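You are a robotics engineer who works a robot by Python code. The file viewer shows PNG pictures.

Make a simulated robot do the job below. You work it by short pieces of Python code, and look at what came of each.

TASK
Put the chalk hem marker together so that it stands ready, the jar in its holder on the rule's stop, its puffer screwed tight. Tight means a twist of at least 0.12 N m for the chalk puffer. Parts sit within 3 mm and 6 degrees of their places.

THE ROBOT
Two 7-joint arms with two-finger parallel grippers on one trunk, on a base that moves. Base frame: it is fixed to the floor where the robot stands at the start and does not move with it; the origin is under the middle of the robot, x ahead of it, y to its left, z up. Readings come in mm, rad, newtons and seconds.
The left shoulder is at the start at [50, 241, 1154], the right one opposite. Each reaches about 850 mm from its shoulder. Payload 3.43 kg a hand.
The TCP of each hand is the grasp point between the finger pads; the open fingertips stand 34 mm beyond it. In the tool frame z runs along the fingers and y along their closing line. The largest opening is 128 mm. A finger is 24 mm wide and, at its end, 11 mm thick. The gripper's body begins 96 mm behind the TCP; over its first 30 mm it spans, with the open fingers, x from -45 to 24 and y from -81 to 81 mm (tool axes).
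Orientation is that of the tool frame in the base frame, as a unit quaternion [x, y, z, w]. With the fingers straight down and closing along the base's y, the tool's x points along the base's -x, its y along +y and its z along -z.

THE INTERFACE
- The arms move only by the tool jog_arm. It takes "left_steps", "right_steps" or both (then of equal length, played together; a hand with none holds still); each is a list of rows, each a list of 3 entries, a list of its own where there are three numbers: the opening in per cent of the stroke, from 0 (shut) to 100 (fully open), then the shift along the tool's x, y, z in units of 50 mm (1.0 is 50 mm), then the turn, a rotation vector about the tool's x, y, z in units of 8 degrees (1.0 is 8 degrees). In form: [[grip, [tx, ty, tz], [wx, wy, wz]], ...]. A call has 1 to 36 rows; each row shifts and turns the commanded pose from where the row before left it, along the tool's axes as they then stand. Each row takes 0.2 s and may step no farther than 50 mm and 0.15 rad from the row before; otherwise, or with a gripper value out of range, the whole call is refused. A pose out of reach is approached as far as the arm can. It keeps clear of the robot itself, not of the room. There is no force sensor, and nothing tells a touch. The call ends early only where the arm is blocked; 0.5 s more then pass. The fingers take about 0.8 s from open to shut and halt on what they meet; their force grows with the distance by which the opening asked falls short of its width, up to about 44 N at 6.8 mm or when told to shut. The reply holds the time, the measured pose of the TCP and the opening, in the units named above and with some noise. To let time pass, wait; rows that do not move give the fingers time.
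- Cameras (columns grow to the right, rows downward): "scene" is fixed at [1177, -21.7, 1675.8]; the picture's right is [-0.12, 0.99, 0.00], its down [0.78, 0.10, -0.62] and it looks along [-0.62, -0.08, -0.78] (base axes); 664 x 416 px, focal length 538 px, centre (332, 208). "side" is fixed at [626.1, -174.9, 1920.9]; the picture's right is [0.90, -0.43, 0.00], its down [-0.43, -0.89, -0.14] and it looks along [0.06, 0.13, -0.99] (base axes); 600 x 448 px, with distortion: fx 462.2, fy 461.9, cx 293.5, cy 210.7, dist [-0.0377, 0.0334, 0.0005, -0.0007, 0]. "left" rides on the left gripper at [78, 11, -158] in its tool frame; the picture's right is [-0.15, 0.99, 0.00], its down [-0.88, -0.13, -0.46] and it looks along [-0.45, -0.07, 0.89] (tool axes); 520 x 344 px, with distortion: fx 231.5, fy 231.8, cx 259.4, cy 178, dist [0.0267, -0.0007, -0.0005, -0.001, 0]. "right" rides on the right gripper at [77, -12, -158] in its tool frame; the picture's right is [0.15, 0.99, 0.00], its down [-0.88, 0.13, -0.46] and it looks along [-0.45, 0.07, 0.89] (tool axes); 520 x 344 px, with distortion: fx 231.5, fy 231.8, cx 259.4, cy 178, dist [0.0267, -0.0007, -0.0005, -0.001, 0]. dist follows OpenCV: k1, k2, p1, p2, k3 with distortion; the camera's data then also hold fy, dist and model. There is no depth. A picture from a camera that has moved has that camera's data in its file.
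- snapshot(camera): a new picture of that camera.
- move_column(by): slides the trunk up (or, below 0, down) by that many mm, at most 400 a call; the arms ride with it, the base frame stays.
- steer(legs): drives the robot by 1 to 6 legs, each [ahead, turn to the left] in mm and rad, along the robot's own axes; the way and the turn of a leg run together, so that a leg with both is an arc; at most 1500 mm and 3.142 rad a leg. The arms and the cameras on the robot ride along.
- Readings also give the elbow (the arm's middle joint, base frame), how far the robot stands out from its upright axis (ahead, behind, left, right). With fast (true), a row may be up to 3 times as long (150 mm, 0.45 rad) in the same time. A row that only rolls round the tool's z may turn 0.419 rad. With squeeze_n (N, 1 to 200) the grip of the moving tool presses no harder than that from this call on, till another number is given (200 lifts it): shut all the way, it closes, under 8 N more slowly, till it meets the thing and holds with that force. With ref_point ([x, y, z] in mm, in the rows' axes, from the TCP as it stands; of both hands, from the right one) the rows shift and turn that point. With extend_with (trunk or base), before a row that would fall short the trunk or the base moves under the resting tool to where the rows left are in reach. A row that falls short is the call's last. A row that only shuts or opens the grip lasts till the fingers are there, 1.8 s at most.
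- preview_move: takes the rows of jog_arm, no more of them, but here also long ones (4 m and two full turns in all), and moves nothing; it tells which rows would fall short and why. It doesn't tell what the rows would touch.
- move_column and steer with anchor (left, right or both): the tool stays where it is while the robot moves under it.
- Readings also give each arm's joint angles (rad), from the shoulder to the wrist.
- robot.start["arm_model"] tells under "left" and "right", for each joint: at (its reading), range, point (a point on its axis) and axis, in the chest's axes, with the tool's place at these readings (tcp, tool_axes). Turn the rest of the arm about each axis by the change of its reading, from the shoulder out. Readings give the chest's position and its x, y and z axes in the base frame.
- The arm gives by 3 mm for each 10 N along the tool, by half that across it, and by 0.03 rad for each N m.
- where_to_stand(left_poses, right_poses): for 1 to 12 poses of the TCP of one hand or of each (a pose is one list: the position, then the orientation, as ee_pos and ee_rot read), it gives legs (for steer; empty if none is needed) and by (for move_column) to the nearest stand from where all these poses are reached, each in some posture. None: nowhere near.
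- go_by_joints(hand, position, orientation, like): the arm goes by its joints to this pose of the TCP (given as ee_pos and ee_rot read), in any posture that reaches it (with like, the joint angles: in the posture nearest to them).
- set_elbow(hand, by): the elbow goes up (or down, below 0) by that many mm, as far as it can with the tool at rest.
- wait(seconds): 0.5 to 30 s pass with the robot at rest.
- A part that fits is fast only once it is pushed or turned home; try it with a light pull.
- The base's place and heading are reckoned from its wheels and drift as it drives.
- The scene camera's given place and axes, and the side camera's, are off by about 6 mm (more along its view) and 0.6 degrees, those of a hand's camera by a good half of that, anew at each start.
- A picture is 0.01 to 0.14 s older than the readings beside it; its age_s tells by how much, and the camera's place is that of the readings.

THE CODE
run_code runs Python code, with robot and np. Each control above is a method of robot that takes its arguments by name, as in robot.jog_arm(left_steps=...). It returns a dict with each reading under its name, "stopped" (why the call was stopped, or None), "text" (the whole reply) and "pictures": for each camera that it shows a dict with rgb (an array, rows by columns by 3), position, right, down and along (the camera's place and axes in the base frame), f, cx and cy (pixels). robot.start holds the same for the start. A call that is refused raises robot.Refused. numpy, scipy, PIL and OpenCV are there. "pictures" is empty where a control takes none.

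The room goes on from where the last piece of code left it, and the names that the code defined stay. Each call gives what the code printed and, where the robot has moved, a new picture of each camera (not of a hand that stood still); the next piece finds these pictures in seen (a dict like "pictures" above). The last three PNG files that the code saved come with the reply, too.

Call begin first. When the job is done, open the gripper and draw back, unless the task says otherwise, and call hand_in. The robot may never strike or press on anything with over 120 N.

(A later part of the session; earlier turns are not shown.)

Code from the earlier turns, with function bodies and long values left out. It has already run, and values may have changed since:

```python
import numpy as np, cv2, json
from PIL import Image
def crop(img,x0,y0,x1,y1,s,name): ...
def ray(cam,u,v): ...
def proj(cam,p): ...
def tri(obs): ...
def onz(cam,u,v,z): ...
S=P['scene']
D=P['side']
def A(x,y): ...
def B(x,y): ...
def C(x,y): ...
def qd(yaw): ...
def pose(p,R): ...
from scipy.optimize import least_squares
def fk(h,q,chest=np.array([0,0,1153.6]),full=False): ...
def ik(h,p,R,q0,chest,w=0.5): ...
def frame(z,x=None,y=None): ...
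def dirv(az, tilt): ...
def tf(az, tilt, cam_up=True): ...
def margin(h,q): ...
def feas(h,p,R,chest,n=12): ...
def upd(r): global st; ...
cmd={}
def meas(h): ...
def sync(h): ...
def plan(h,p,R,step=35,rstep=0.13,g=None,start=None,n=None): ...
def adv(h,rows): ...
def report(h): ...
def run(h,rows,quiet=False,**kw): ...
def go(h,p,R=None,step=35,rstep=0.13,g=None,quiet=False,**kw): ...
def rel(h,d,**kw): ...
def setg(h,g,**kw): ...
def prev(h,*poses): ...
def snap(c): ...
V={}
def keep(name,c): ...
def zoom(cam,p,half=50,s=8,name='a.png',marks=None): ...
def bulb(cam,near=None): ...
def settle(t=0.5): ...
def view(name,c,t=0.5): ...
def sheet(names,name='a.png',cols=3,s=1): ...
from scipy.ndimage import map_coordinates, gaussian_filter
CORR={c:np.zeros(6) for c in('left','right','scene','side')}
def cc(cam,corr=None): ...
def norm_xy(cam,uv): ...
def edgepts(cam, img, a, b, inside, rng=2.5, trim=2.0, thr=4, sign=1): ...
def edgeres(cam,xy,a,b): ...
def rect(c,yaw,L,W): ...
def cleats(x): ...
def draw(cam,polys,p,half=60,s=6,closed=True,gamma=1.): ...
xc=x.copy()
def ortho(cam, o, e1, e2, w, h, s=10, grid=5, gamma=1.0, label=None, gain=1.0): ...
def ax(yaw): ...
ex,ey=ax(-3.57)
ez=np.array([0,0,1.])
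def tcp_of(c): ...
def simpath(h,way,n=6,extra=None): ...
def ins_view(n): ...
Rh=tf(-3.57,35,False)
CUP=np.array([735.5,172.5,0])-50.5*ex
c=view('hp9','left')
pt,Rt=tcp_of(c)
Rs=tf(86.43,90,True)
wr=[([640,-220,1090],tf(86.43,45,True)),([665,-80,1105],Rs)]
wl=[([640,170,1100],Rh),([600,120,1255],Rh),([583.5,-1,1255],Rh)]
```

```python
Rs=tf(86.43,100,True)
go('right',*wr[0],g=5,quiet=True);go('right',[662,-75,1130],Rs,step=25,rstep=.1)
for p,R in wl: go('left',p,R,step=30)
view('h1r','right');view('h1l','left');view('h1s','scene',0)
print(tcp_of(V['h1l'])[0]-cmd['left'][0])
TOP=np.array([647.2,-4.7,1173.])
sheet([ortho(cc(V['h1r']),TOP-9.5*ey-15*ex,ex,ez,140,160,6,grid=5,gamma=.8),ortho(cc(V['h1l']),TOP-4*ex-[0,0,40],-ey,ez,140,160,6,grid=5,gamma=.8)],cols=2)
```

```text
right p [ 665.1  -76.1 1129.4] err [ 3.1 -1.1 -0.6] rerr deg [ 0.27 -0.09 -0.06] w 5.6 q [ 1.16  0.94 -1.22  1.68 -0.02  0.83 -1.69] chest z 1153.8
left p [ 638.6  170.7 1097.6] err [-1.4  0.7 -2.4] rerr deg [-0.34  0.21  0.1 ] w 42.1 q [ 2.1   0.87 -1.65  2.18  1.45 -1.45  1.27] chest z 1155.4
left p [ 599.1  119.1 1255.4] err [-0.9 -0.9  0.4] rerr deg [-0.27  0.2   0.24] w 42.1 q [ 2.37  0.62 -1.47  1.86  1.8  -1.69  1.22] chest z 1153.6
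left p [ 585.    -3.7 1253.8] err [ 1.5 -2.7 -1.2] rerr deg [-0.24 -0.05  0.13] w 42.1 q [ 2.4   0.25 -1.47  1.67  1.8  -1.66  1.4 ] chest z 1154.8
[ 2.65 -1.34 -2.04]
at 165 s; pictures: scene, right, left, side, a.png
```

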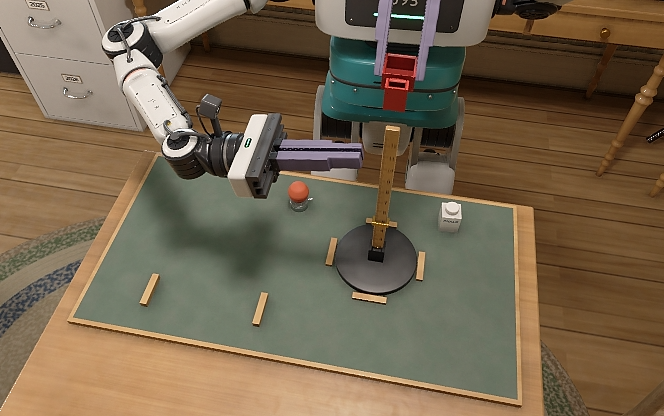

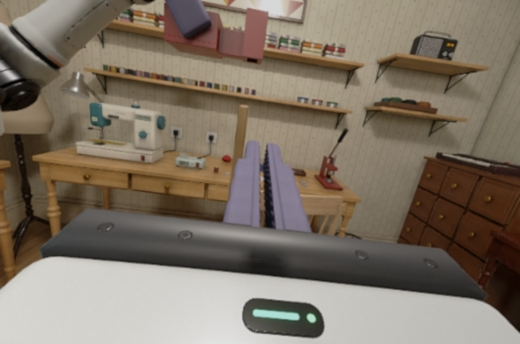

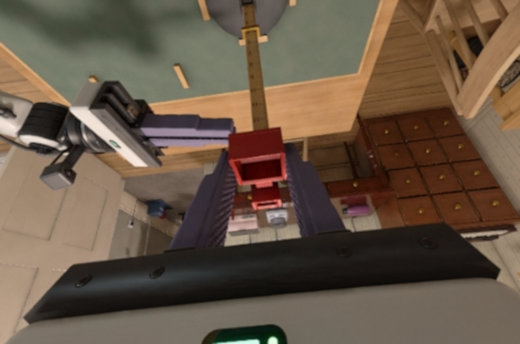

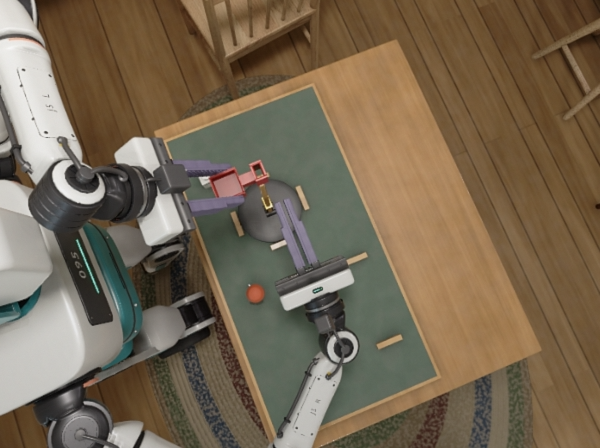

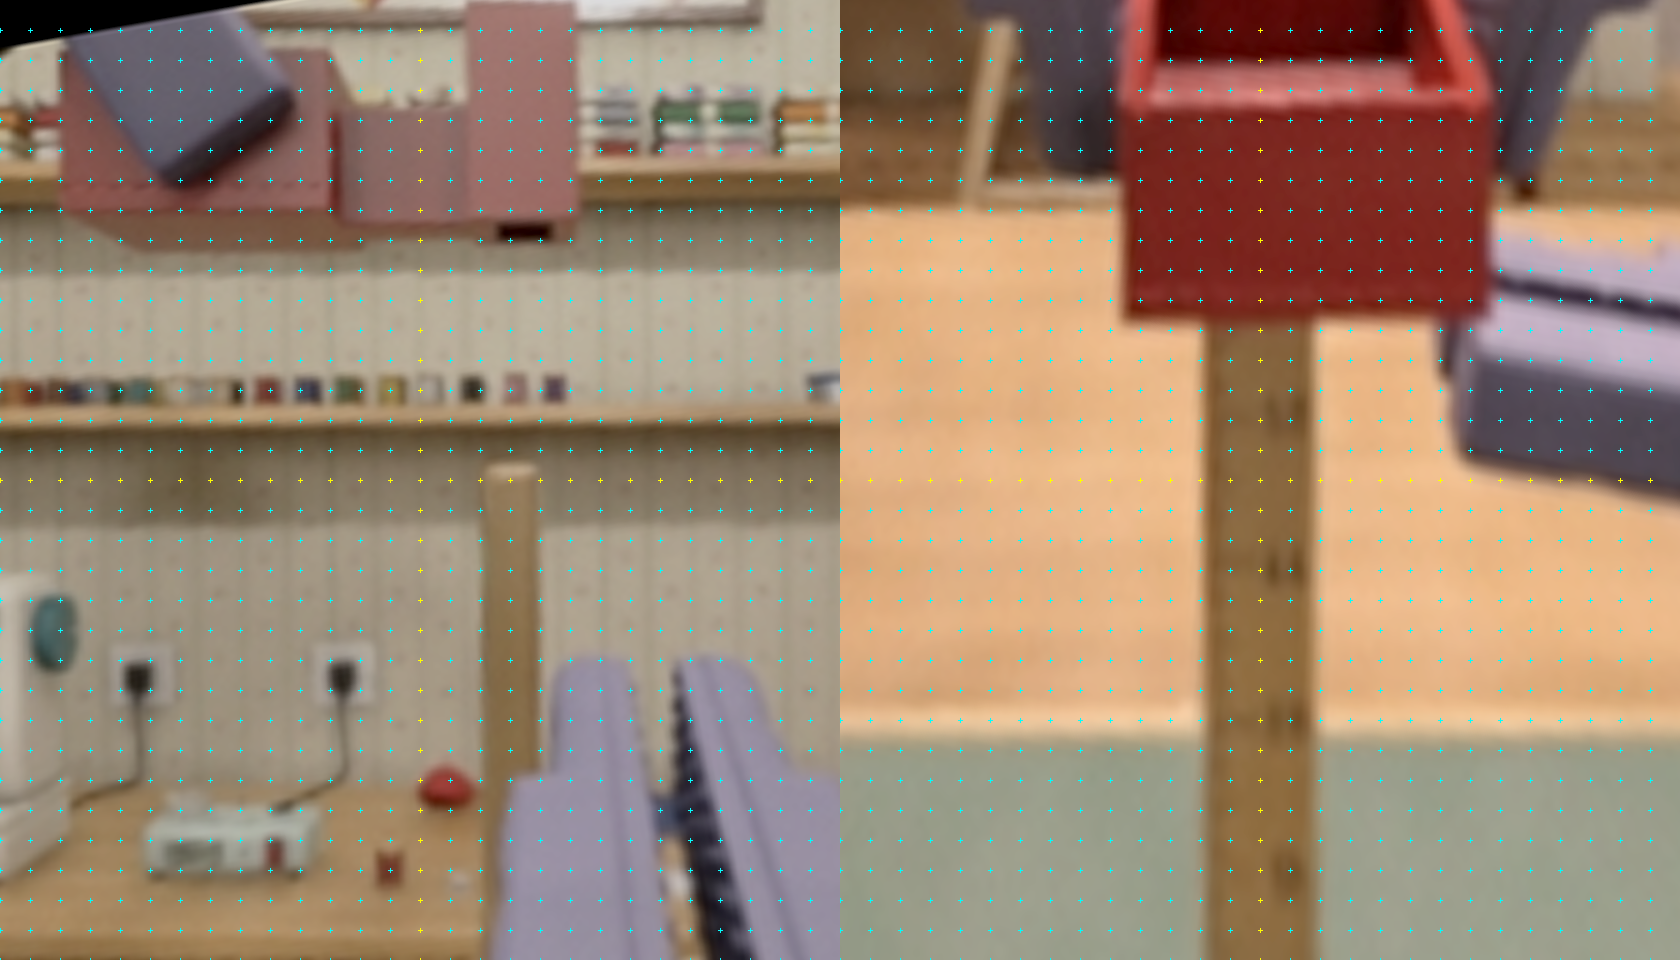

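```python
def prof(cam,o,e1,e2,w,h,s=10):
    im=ortho(cam,o,e1,e2,w,h,s,grid=0).astype(float).mean(0);a=(np.arange(len(im))+.5)/s-w/2
    return a,im
def edges2(cam,o,e1,e2,h,W,tol=4,win=1.2):
    a,im=prof(cam,o,e1,e2,W+2*tol+6,h);g=np.linalg.norm(np.gradient(gaussian_filter(im,(3,0)),axis=0),axis=1);out=[]
    for c in(-W/2,W/2):
        m=np.abs(a-c)<tol;i=np.argmax(g*m);k=(np.abs(a-a[i])<win);ww=np.clip(g[k]-.5*g[i],0,None);out.append((a[k]*ww).sum()/ww.sum())
    return np.array([(out[0]+out[1])/2,out[1]-out[0]])
def hview(n,zb,show=True):
    r=cc(view(n+'r','right'));l=cc(view(n+'l','left'));view(n+'s','scene',0)
    T0=np.array([647.2,-4.7,0])
    print(n,'err',tcp_of(V[n+'l'])[0]-cmd['left'][0],'read',meas('left')[0]-cmd['left'][0])
    print(' x: sleeve',edges2(r,T0-14.3*ey+[0,0,zb+28],ex,ez,10,18.5),'rule',edges2(r,T0-9.5*ey+[0,0,1162],ex,ez,12,8.5,3))
    print(' y: sleeve',edges2(l,T0-9.2*ex+[0,0,zb+31],ey,ez,6,28.5),'rule',edges2(l,T0-4*ex+[0,0,zb-85],ey,ez,20,19),edges2(l,T0-4*ex+[0,0,zb-160],ey,ez,20,19))
    return [ortho(r,T0-12*ey-10*ex+[0,0,1180],ex,ez,90,110,8,grid=5,gamma=.8),ortho(l,T0-6*ex+[0,0,zb-25],-ey,ez,90,160,5.5,grid=5,gamma=.8)]
rel('left',[-1.9,0,-35],step=8,quiet=True)
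a=hview('h2',1181)
Image.fromarray(np.hstack(a)).save('a.png')
```

```text
h2 err [ 0.96  0.95 -1.05] read [ 0.1  0.4 -1.3]
 x: sleeve [-1.11 18.37] rule [-0.   9.8]
 y: sleeve [ 0.26 28.24] rule [ 0.91 18.44] [ 0.52 18.7 ]
at 167 s; pictures: scene, left, side, a.png
```

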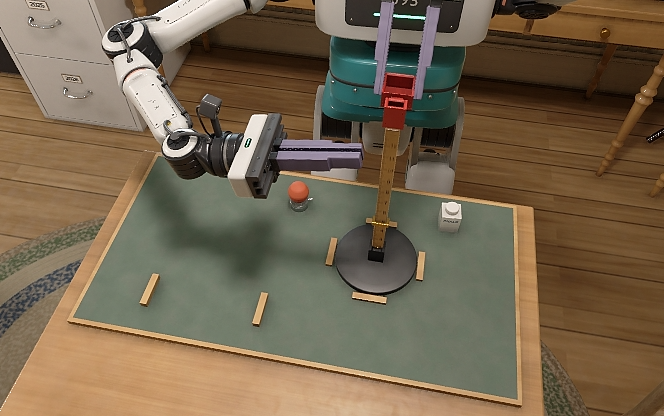

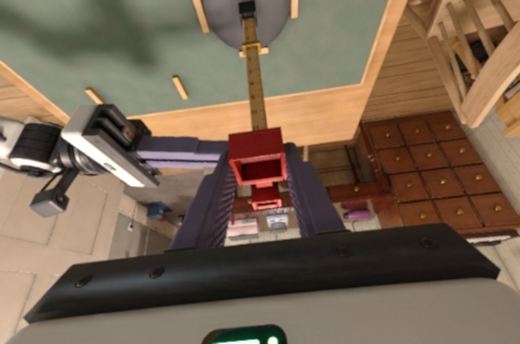

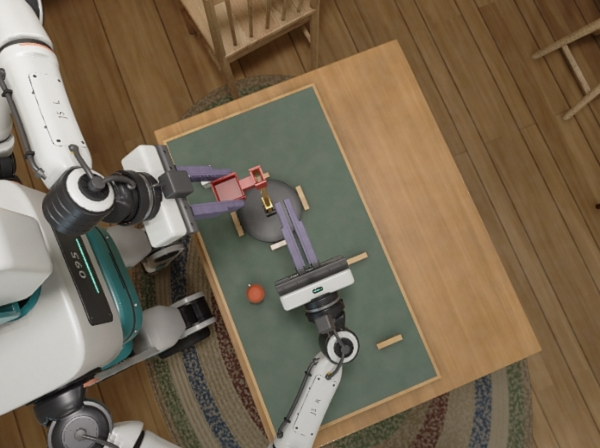

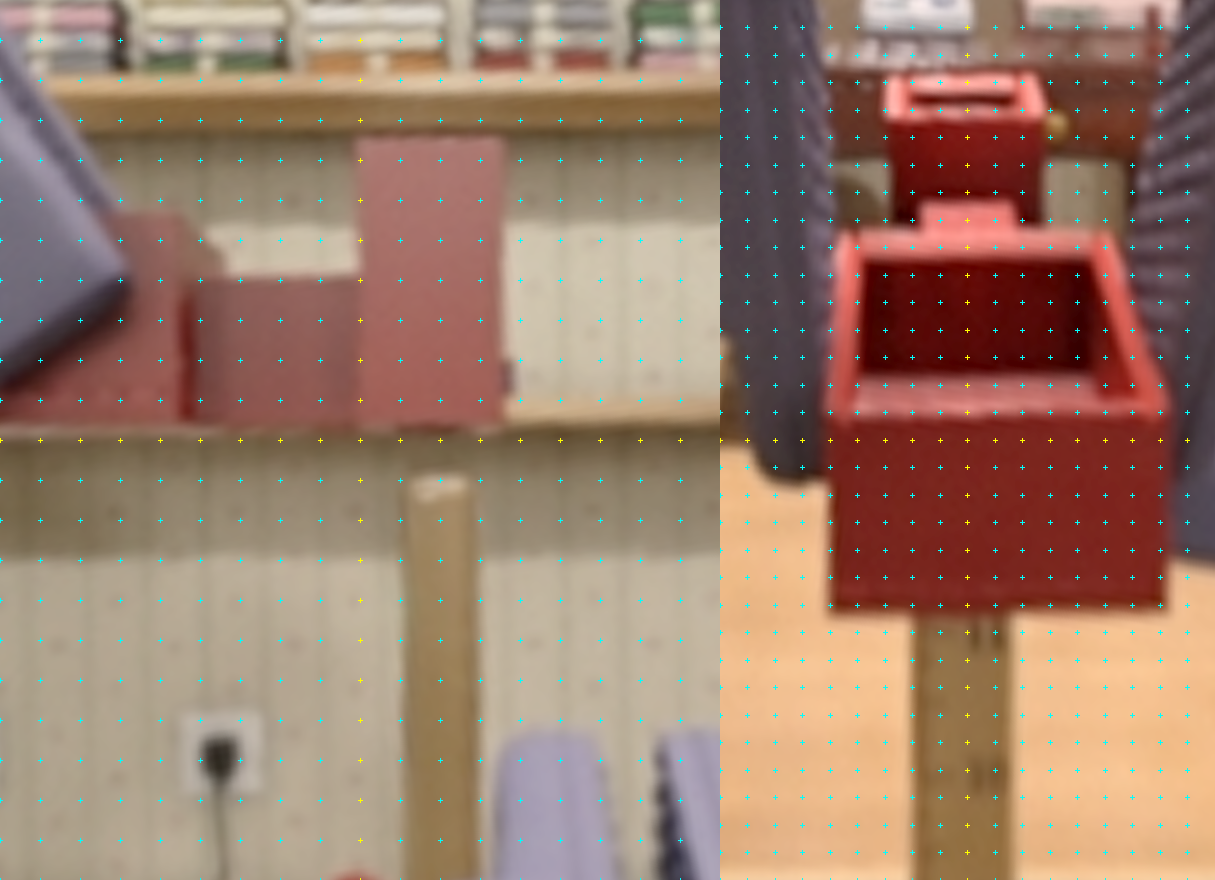

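```python
# calibrate the fixed cameras roughly against points measured by the hand cameras
PW={'c0':(cleats(xc)[0].mean(0),A(684,342),C(349,434)),'c1':(cleats(xc)[1].mean(0),A(478,468),C(530,511)),'c2':(cleats(xc)[2].mean(0),A(526,168),C(268,615)),'c3':(cleats(xc)[3].mean(0),A(326,285),C(451,691)),
 'sl':(np.array([793.4,168.3,877.5]),A(912,622),C(495,190)),'te':(np.array([772.3,-220.3,862])+85*ey,B(973,305),C(703,660)),'top':(np.array([772.3,-220.3,862])-232.5*ey,B(80,152),C(923,1190))}
for nm,cam,k in(('scene',S,1),('side',D,2)):
    f=lambda x:np.r_[np.concatenate([proj(cc(cam,x),v[0])[0]-np.array(v[k][1:]) for v in PW.values()]),x*[.08,.08,.05,.8,.8,.8]]
    s=least_squares(f,np.zeros(6));CORR[nm]=s.x;print(nm,s.x,np.abs(s.fun[:-6]).max())
rel('left',0.8*ex+1.0*ey+[0,0,-4],step=4,quiet=True)
a=hview('h3',1177)
sc=cc(V['h3s']);T0=np.array([647.2,-4.7,0])
print('scene y: sleeve',edges2(sc,T0+9.2*ex+[0,0,1190],ey,ez,14,28.5,5),'rule',edges2(sc,T0+4*ex+[0,0,1145],ey,ez,24,19,5),edges2(sc,T0+4*ex+[0,0,1085],ey,ez,24,19,5))
a.append(ortho(sc,T0+6*ex+[0,0,1170],ey,ez,60,110,8,grid=5))
Image.fromarray(np.hstack(a)).save('a.png')
```

```text
scene [ -3.66   0.87 -10.79  -0.83   0.37   0.09] 0.9616263541215062
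side [ 0.25  0.93 -2.4   0.25  0.1   0.16] 0.7204359947920693
h3 err [ 1.82  0.89 -1.43] read [ 0.94  0.55 -0.7 ]
 x: sleeve [ 0.05 17.95] rule [-0.    9.78]
 y: sleeve [ 1.21 27.74] rule [ 0.39 18.4 ] [ 0.13 18.58]
scene y: sleeve [ 1.97 28.15] rule [ 0.89 20.98] [ 0.54 20.8 ]
at 169 s; pictures: scene, left, side, a.png
```

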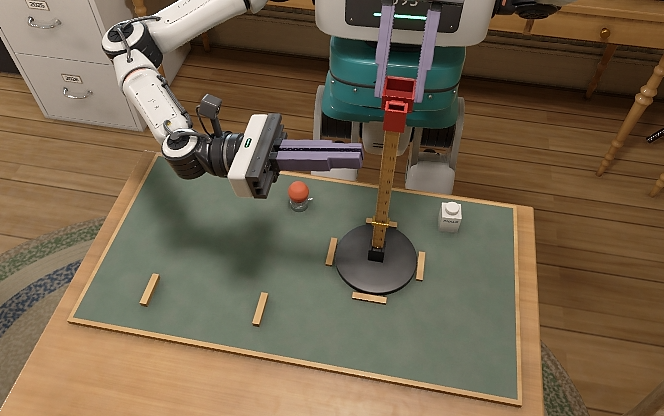

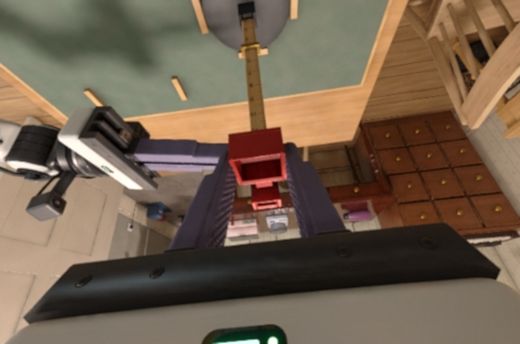

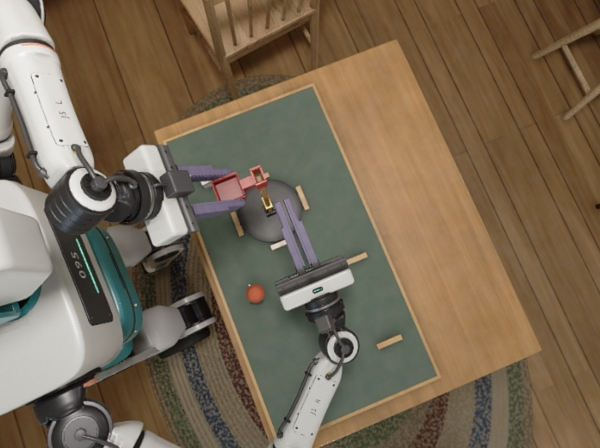

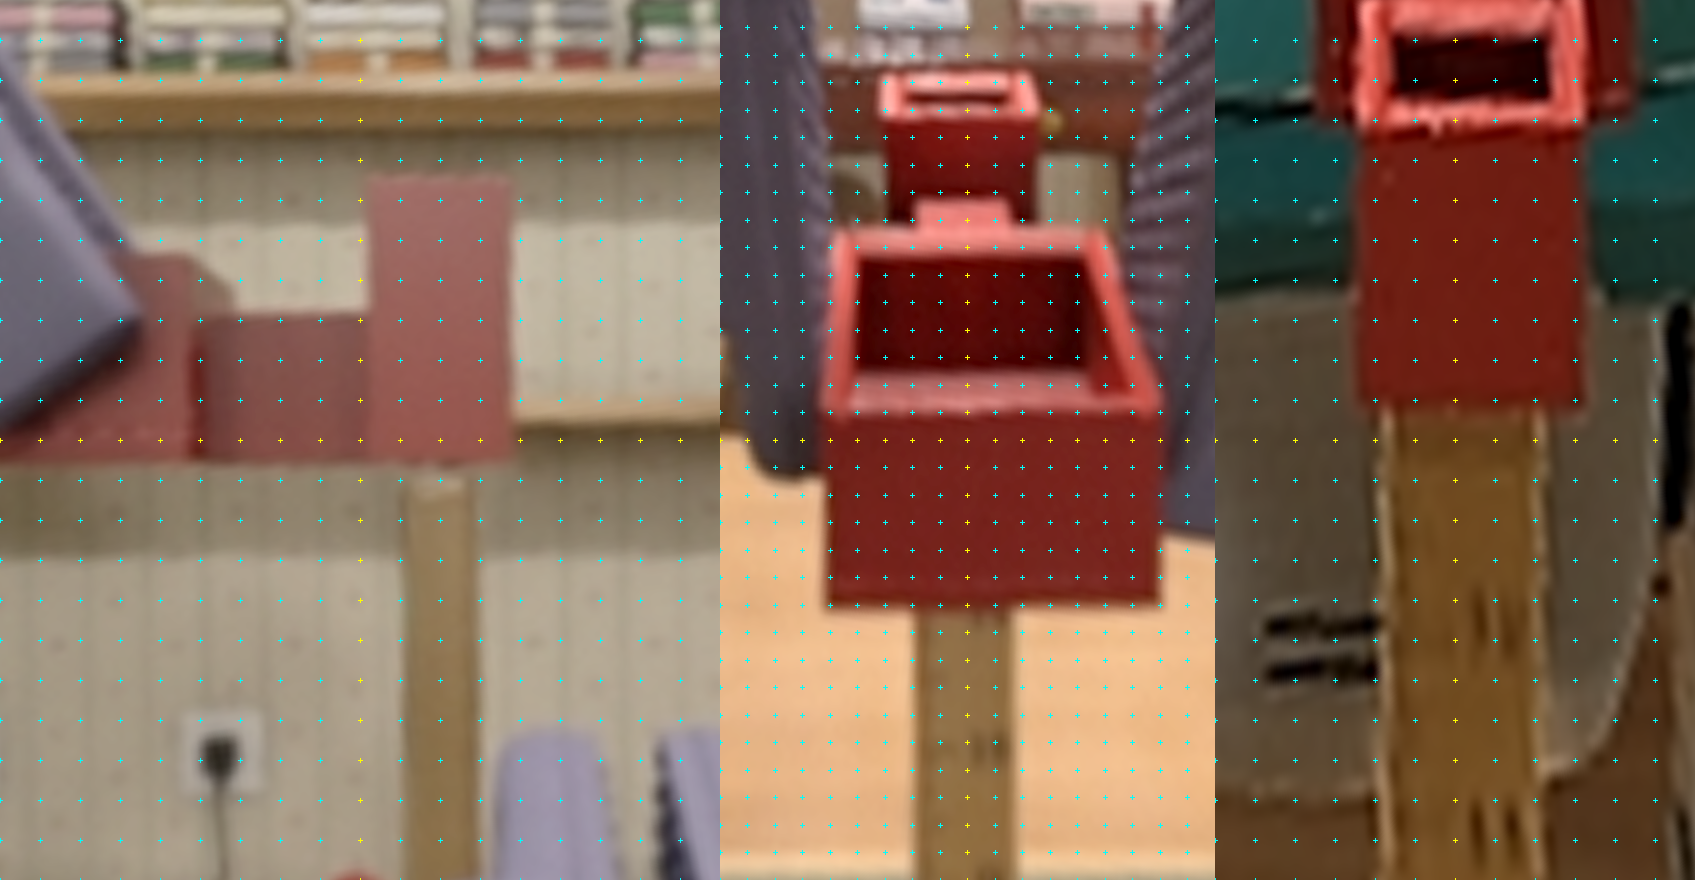

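```python
rel('left',-0.15*ex-0.6*ey,quiet=True)
rel('left',[0,0,-12],step=2,quiet=True)
a=hview('h4',1165)
sc=cc(V['h4s'])
print('scene y: sleeve',edges2(sc,T0+9.2*ex+[0,0,1178],ey,ez,14,28.5,5),'rule',edges2(sc,T0+4*ex+[0,0,1135],ey,ez,24,19,5),edges2(sc,T0+4*ex+[0,0,1085],ey,ez,24,19,5))
a.append(ortho(sc,T0+6*ex+[0,0,1170],ey,ez,60,110,8,grid=5))
Image.fromarray(np.hstack(a)).save('a.png')
```

```text
h4 err [1.18 2.33 0.34] read [ 0.83  0.14 -0.5 ]
 x: sleeve [ 0.07 17.73] rule [0.21 9.61]
 y: sleeve [ 2.16 27.69] rule [ 2.36 18.6 ] [ 1.97 18.65]
scene y: sleeve [ 1.37 28.24] rule [ 0.31 19.37] [ 1.02 20.84]
at 172 s; pictures: scene, left, side, a.png
```

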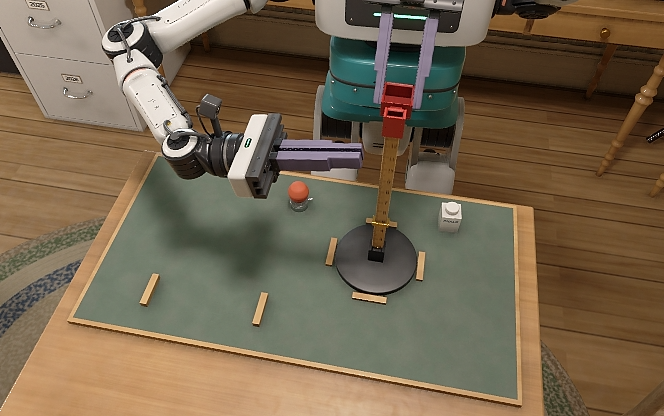

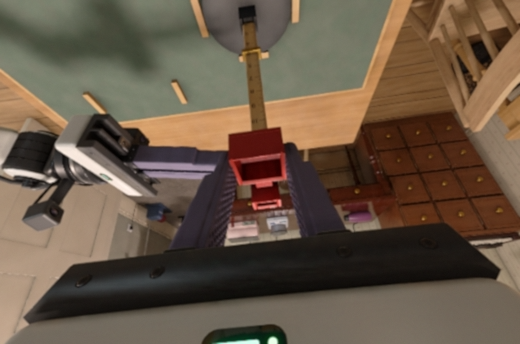

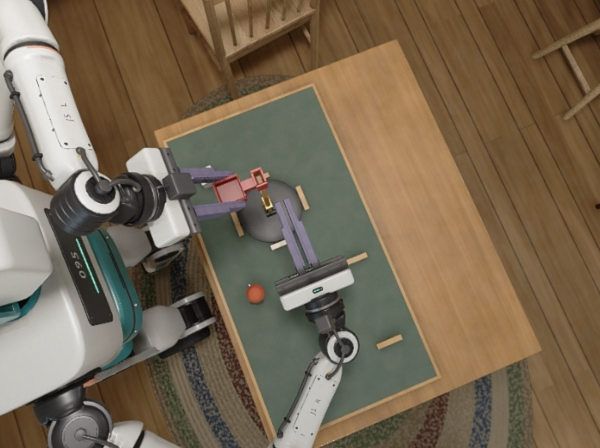

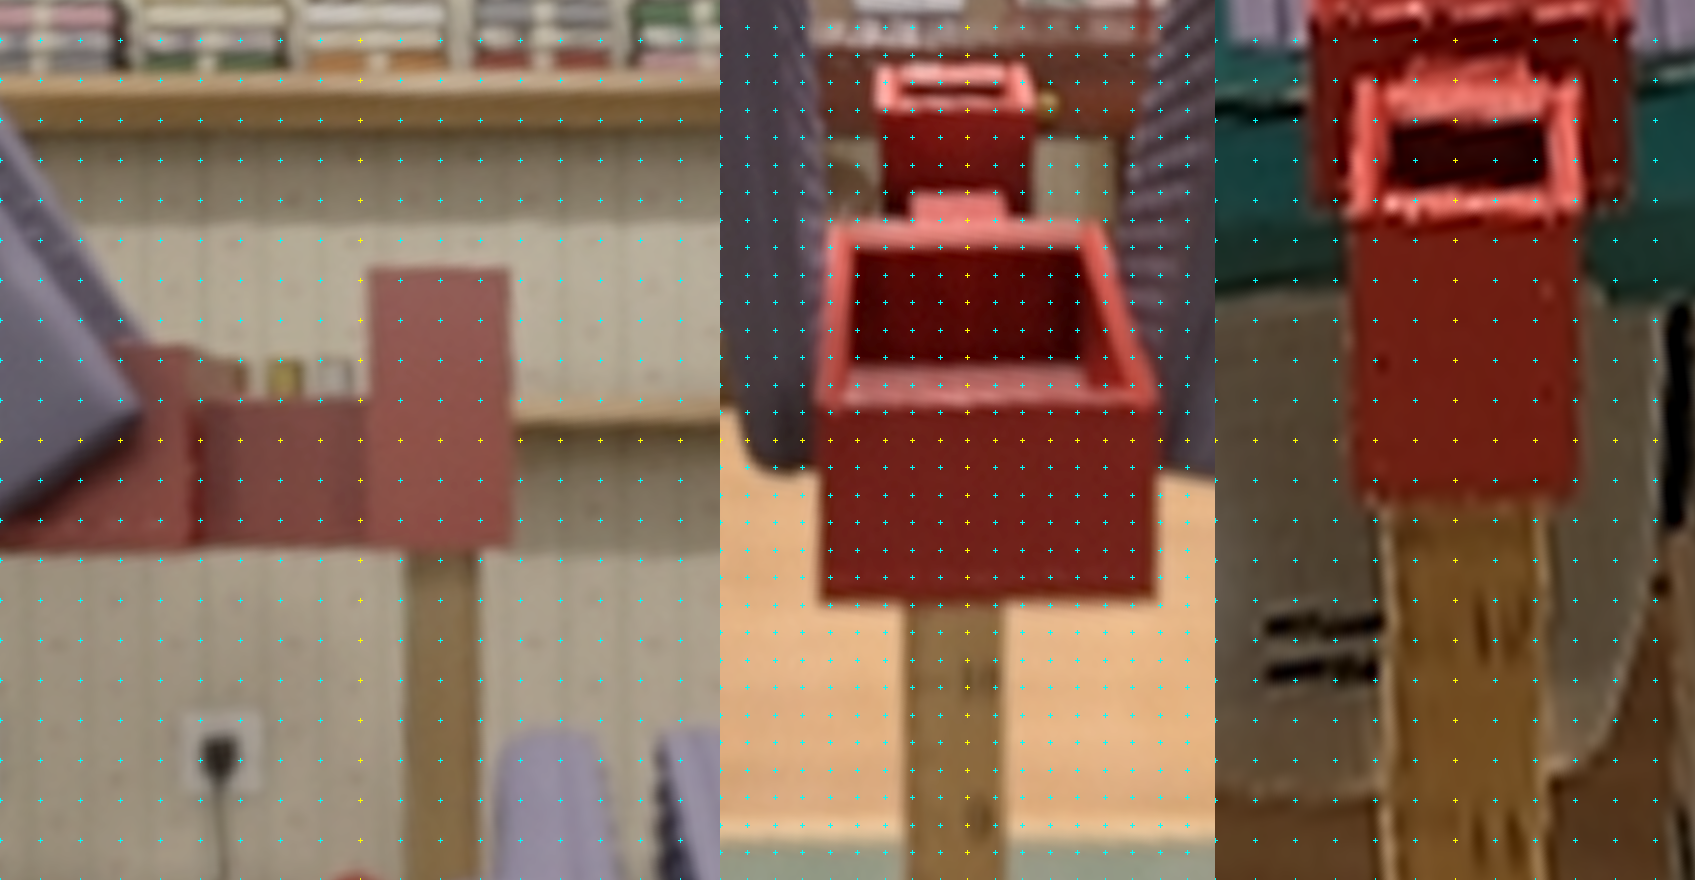

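```python
zb=1166.5
def hcheck(n):
    r=cc(view(n+'r','right'));l=view(n+'l','left',0)
    e=tcp_of(l)[0]-cmd['left'][0];e2=meas('left')[0]-cmd['left'][0]
    print(n,zb,'err',e,e2,np.degrees((tcp_of(l)[1]*Rh.inv()).as_rotvec()))
    return (e[2]+e2[2])/2,ortho(r,T0-12*ey-20*ex+[0,0,zb+10],ex,ez,110,110,5,grid=5,gamma=.8)
ims=[]
for d,zr in((30,1115),(50,1070),(55,1010),(50,965)):
    rel('left',[0,0,-d],step=5,quiet=True);zb-=d
    go('right',[662,-80,zr],tf(86.43,100 if zr>1050 else 88,True),step=20,quiet=True)
    e,im=hcheck('h5_%d'%zb);ims.append(im)
    if e>2.5: break
sheet(ims,cols=2)
```

```text
h5_1136 1136.5 err [ 1.7   1.32 -1.06] [ 1.63 -0.56  0.9 ] [-0.32  0.14  0.13]
h5_1086 1086.5 err [ 0.31 -0.4   0.09] [ 0.23 -1.26  1.2 ] [-0.28  0.01  0.18]
h5_1031 1031.5 err [-0.89  0.28 -1.06] [-1.37 -0.36 -1.  ] [-0.24  0.21  0.15]
h5_981 981.5 err [-0.2  -0.57 -0.96] [-0.37 -0.76  0.3 ] [-0.29  0.21  0.16]
at 187 s; pictures: scene, right, left, side, a.png
```

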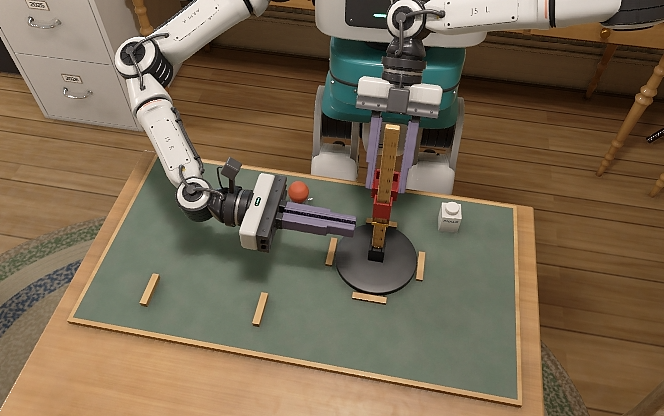

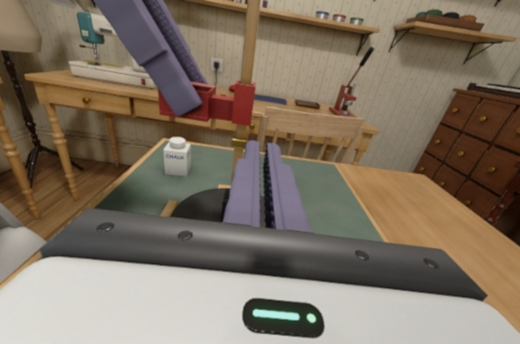

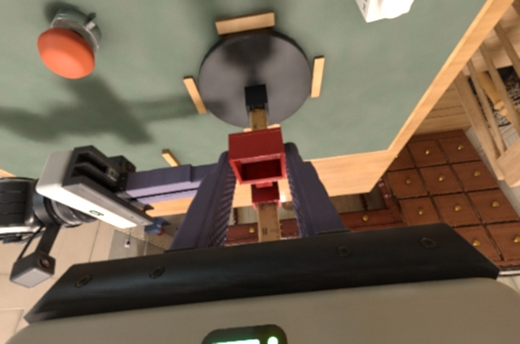

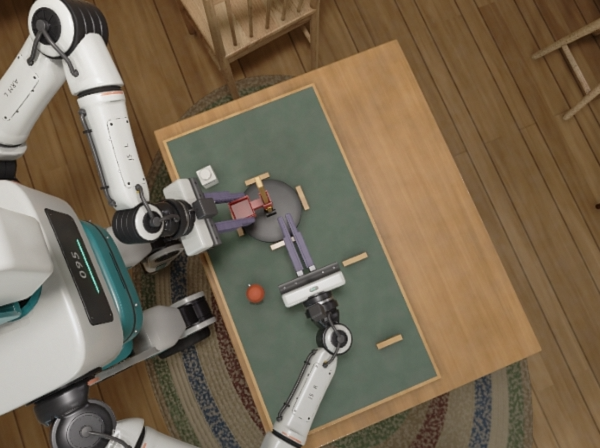

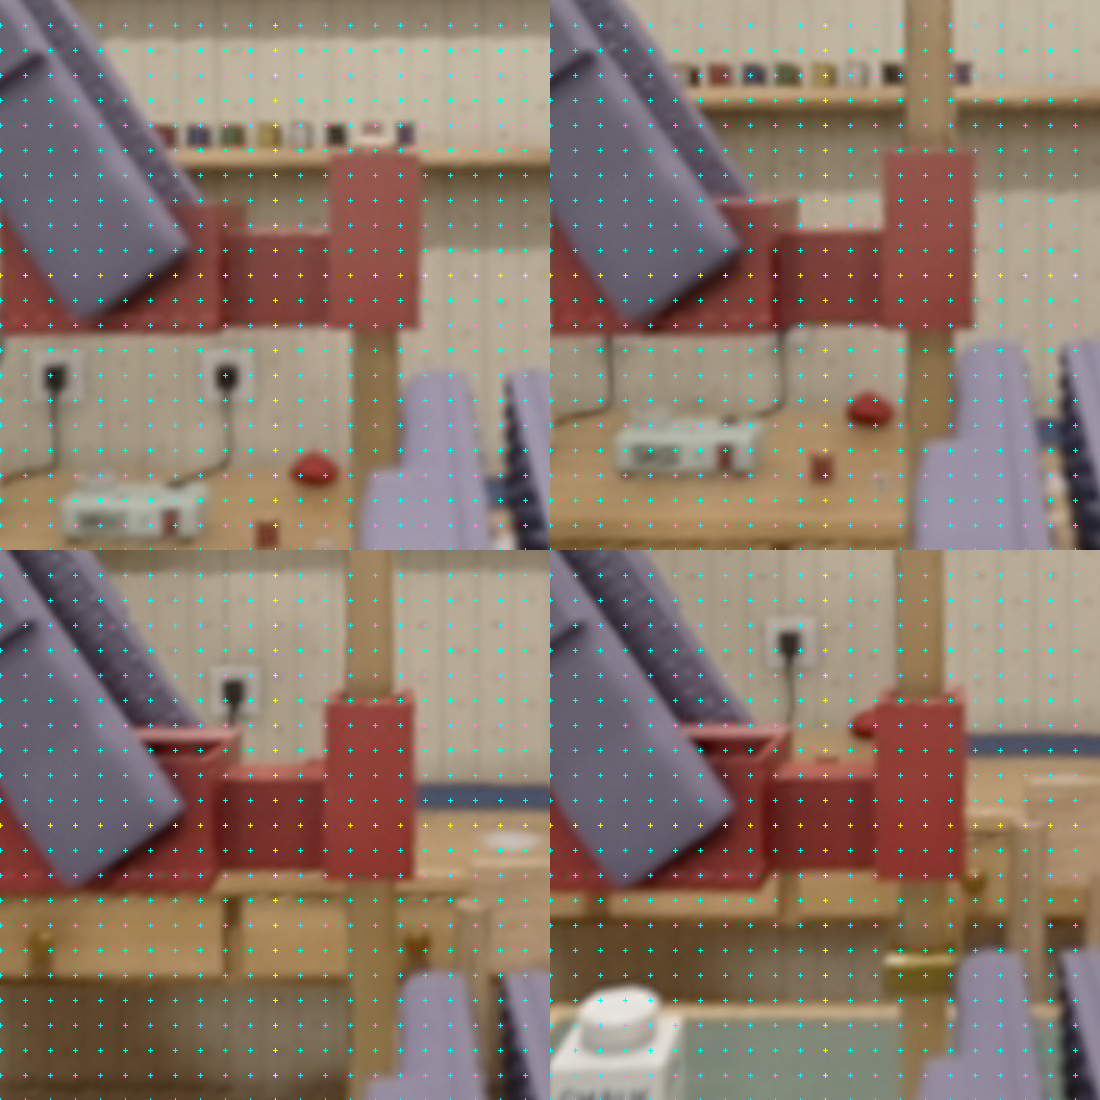

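```python
go('right',[662,-80,935],tf(86.43,85,True),step=15,quiet=True)
ims=[]
for d in(15,2.5):
    rel('left',[0,0,-d],step=3,quiet=True);zb-=d
    e,im=hcheck('h6_%d'%zb);ims.append(ortho(cc(V['h6_%dr'%zb]),T0-14*ey-20*ex+[0,0,975],ex,ez,110,90,8,grid=5,gamma=.8))
sheet(ims,cols=2)
```

```text
h6_966 966.5 err [ 0.58  0.16 -1.17] [ 0.53 -0.66 -0.5 ] [-0.21  0.13  0.05]
h6_964 964.0 err [0.59 0.43 1.68] [ 0.83 -0.36  1.7 ] [-0.19 -0.41  0.1 ]
at 190 s; pictures: scene, right, left, side, a.png
```

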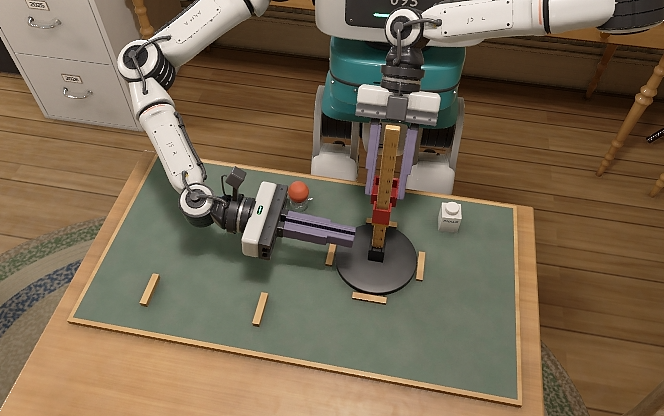

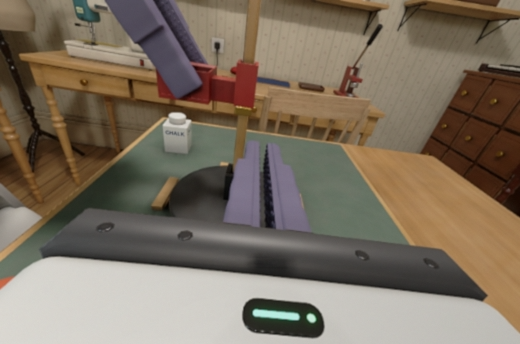

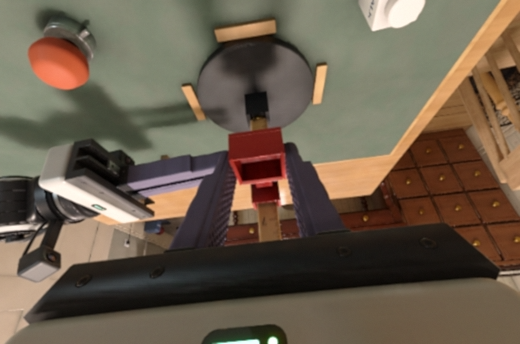

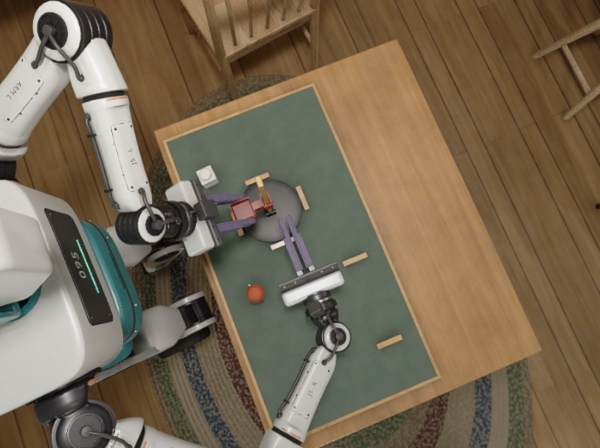

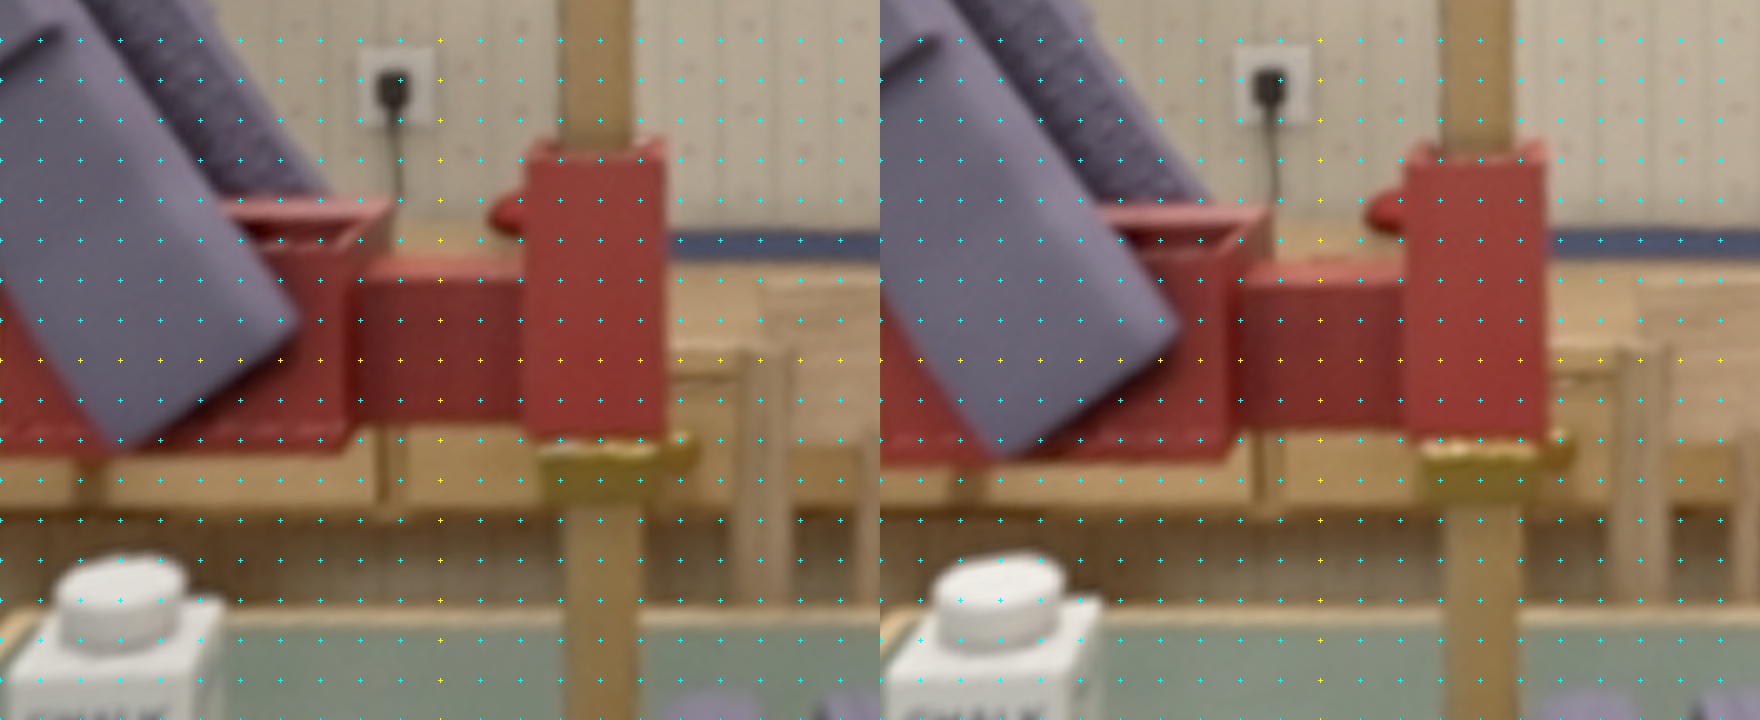

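```python
rel('left',[0,0,1.5],quiet=True)
setg('left',40,quiet=True);setg('left',60,quiet=True)
go('left',cmd['left'][0]+[-15,0,50],step=12)
view('h7r','right');view('h7l','left',0)
CUPF=T0-51.5*ex
Image.fromarray(np.hstack([ortho(cc(V['h7r']),T0-14*ey-30*ex+[0,0,975],ex,ez,110,90,8,grid=5,gamma=.8),ortho(cc(V['h7l']),CUPF+20*ex+[0,0,991],ex,ey,110,90,8,grid=5,gamma=.8)])).save('a.png')
```

```text
left p [ 567.3   -0.6 1053.4] err [0.  0.  0.4] rerr deg [-0.27  0.2   0.24] w 77.2 q [ 2.16  0.25 -1.71  2.15  1.47 -1.42  1.87] chest z 1153.6
at 194 s; pictures: scene, left, side, a.png
```

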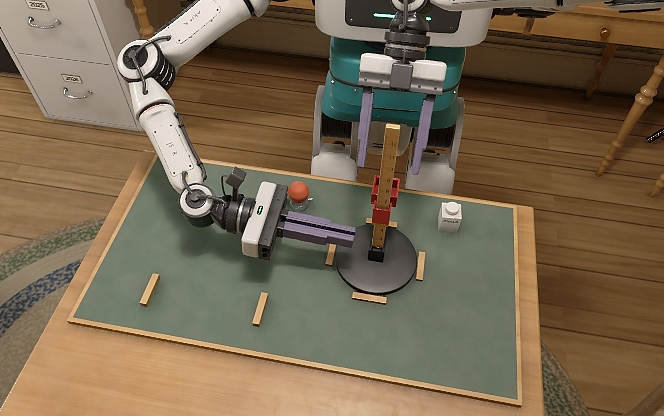

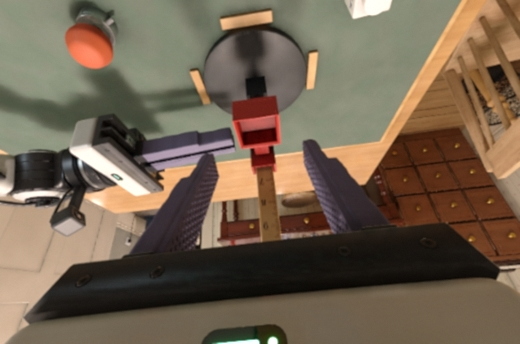

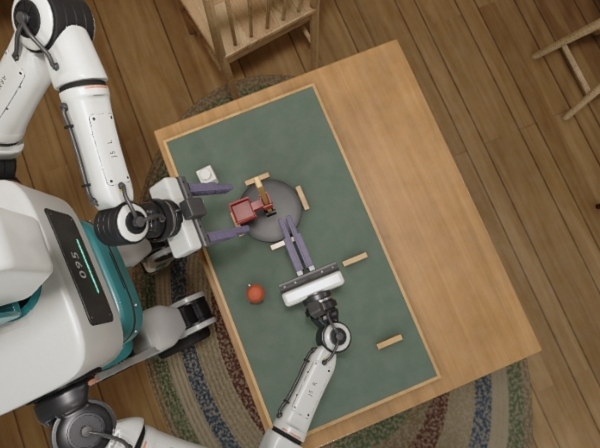

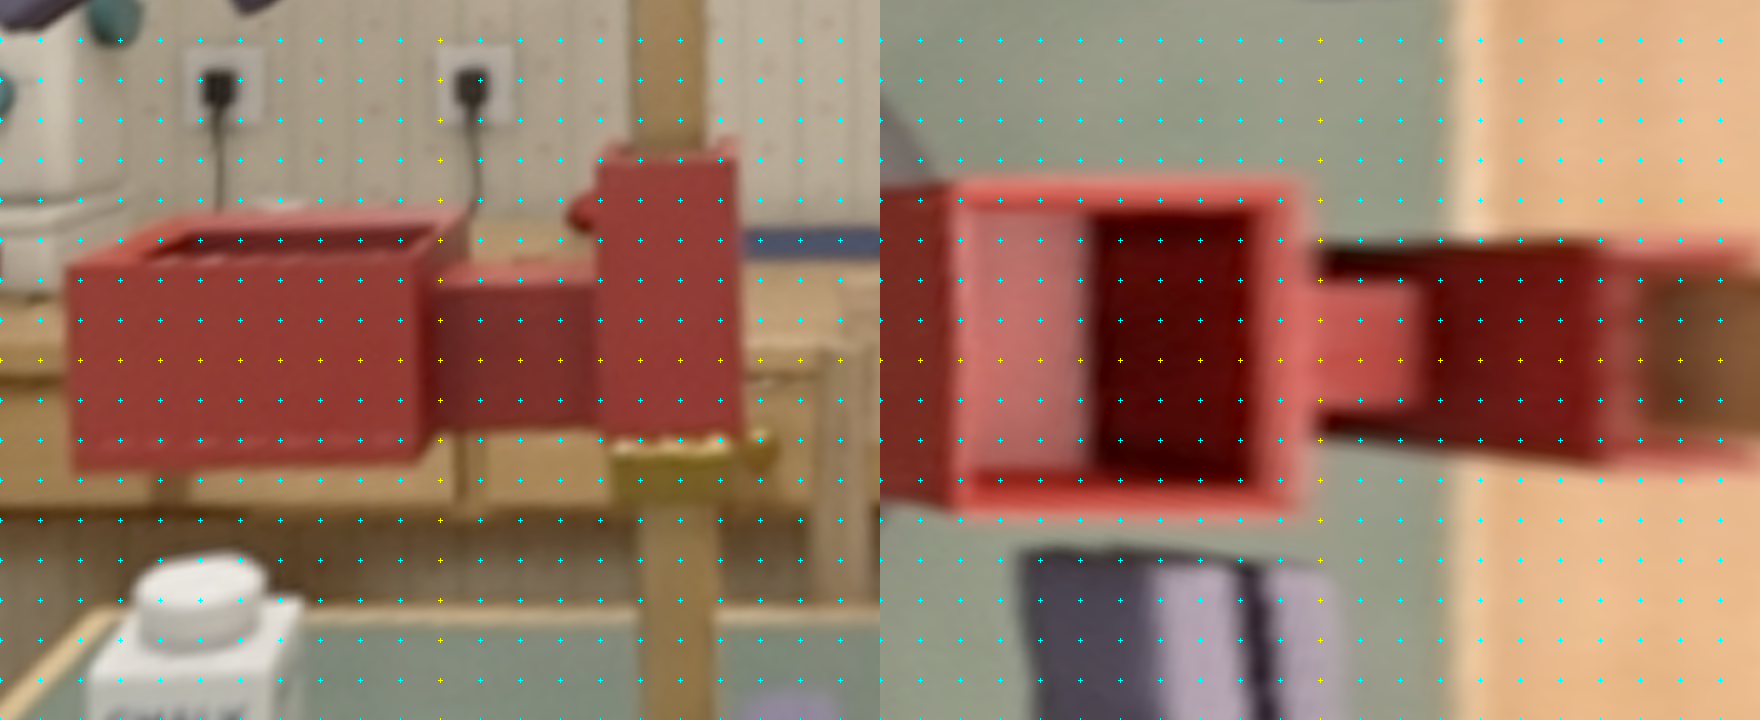

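```python
PUF=np.array([541,-162,840.])
o_=[bulb(cc(V[n]),PUF+[0,0,50]) for n in('h7l','cl6','cr4','cl2','pg4','rule1')];print(tri(o_))
Rj=tf(-93.57,70,True)
wr=[([662,-150,990],tf(86.43,80,True)),([640,-260,1010],tf(86.43,20,True)),([620,-260,1010],tf(150,0,False)),([600,-260,1000],tf(55,0,False))]
wl=[([560,120,1070],tf(-3.57,25,False)),([560,190,1030],tf(60,0,False)),([560,200,1000],tf(-93.57,20,True)),([556,175,930],Rj),([553,140,868],Rj)]
simpath('left',wl,2);prev('left',*wl)
wr=[([662,-150,990],tf(86.43,80,True)),([640,-250,1010],tf(86.43,10,True)),([620,-250,1010],tf(-20,0,False)),([590,-230,990],tf(55,20,False)),([535,-172,905],tf(55,45,False))]
simpath('right',wr,2);prev('right',*wr)
```

```text
(array([ 539.1, -163.7,  886.5]), [0.7, 1.4, 0.9, 1.2, 1.0, 0.6])
[ 564.   60. 1062.] 0.0 [ 2.17  0.47 -1.7   2.23  1.57 -1.43  1.7 ] elb [ 460.  364. 1313.] wr [ 446.   67. 1266.] 
[ 560.  120. 1070.] 0.0 [ 2.18  0.7  -1.68  2.27  1.67 -1.46  1.5 ] elb [ 429.  425. 1294.] wr [ 460.  126. 1284.] 
[ 560.  155. 1050.] 0.0 [ 2.16  0.73 -1.76  2.14  1.82 -1.53  1.87] elb [ 428.  433. 1285.] wr [ 508.  143. 1280.] 
[ 560.  190. 1030.] 0.0 [ 2.12  0.82 -1.84  2.02  1.96 -1.55  2.19] elb [ 418.  455. 1266.] wr [ 560.  190. 1266.] 
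[ 560.  195. 1015.] 0.0 [ 2.07  0.96 -1.85  2.03  2.   -1.44  2.3 ] elb [ 396.  483. 1242.] wr [ 567.  236. 1247.] 
[ 560.  200. 1000.] 0.0 [ 2.02  1.1  -1.87  2.05  2.03 -1.31  2.4 ] elb [ 368.  508. 1217.] wr [ 565.  281. 1222.] 
[558. 188. 965.] 0.0 [ 1.78  1.28 -1.88  2.    2.3  -1.03  1.97] elb [ 329.  532. 1170.] wr [ 568.  354. 1132.] 
[556. 175. 930.] 0.0 [ 1.39  1.28 -1.82  1.82  2.81 -0.97  1.32] elb [ 329.  531. 1129.] wr [ 570.  396. 1011.] 
[554. 158. 899.] 0.0 [ 1.32  1.21 -1.84  1.8   2.83 -0.91  1.25] elb [ 344.  524. 1117.] wr [568. 379. 980.] 
[553. 140. 868.] 0.0 [ 1.25  1.15 -1.84  1.77  2.85 -0.85  1.18] elb [ 359.  515. 1102.] wr [567. 361. 949.] 
every row is in reach
[ 662. -115.  962.] 0.0 [ 1.07  0.98 -1.37  1.54 -0.27  0.93 -1.76] elb [ 391. -488. 1066.] wr [ 647. -349.  993.] 
[ 662. -150.  990.] 0.0 [ 1.15  1.06 -1.38  1.55 -0.3   1.   -1.67] elb [ 378. -503. 1088.] wr [ 648. -382. 1031.] 
[ 651. -200. 1000.] 0.0 [ 1.55  1.11 -1.5   1.68 -0.91  1.18 -1.06] elb [ 378. -511. 1151.] wr [ 641. -367. 1167.] 
[ 640. -250. 1010.] 0.0 [ 1.83  0.96 -1.63  1.73 -1.29  1.57 -0.73] elb [ 411. -484. 1202.] wr [ 637. -291. 1242.] 
[ 630. -250. 1010.] 0.0 [ 1.82  0.92 -1.61  1.74 -1.32  1.65 -1.32] elb [ 420. -476. 1203.] wr [ 636. -271. 1245.] 
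[ 620. -250. 1010.] 0.0 [ 1.82  0.91 -1.6   1.81 -1.38  1.7  -1.88] elb [ 423. -474. 1205.] wr [ 620. -250. 1246.] 
[ 605. -240. 1000.] 0.0 [ 1.78  1.06 -1.56  2.03 -1.45  1.53 -2.46] elb [ 389. -502. 1189.] wr [ 570. -265. 1232.] 
[ 590. -230.  990.] 18.9 [ 1.33  1.13 -1.07  2.18 -1.57  1.54 -3.  ] elb [ 370. -514. 1128.] wr [ 532. -277. 1214.] 
[ 562. -201.  948.] 9.2 [ 2.44  1.2  -2.57  2.38 -1.59  0.71 -3.  ] elb [ 314. -527. 1235.] wr [ 482. -295. 1146.] 
[ 535. -172.  905.] 0.0 [ 2.16  1.4  -2.57  2.46 -2.01  0.46 -2.92] elb [ 285. -545. 1175.] wr [ 439. -309. 1072.] 
right hand would fall short: row 13, 14, 15 (row 13: joint 7 at its end (1 is at the shoulder); short by 3.0 mm and 0.122 rad; another posture of the arm reaches the last pose; with extend_with the robot looks for a place from which the rows are in reach)
at 194 s; pictures: scene, side
```

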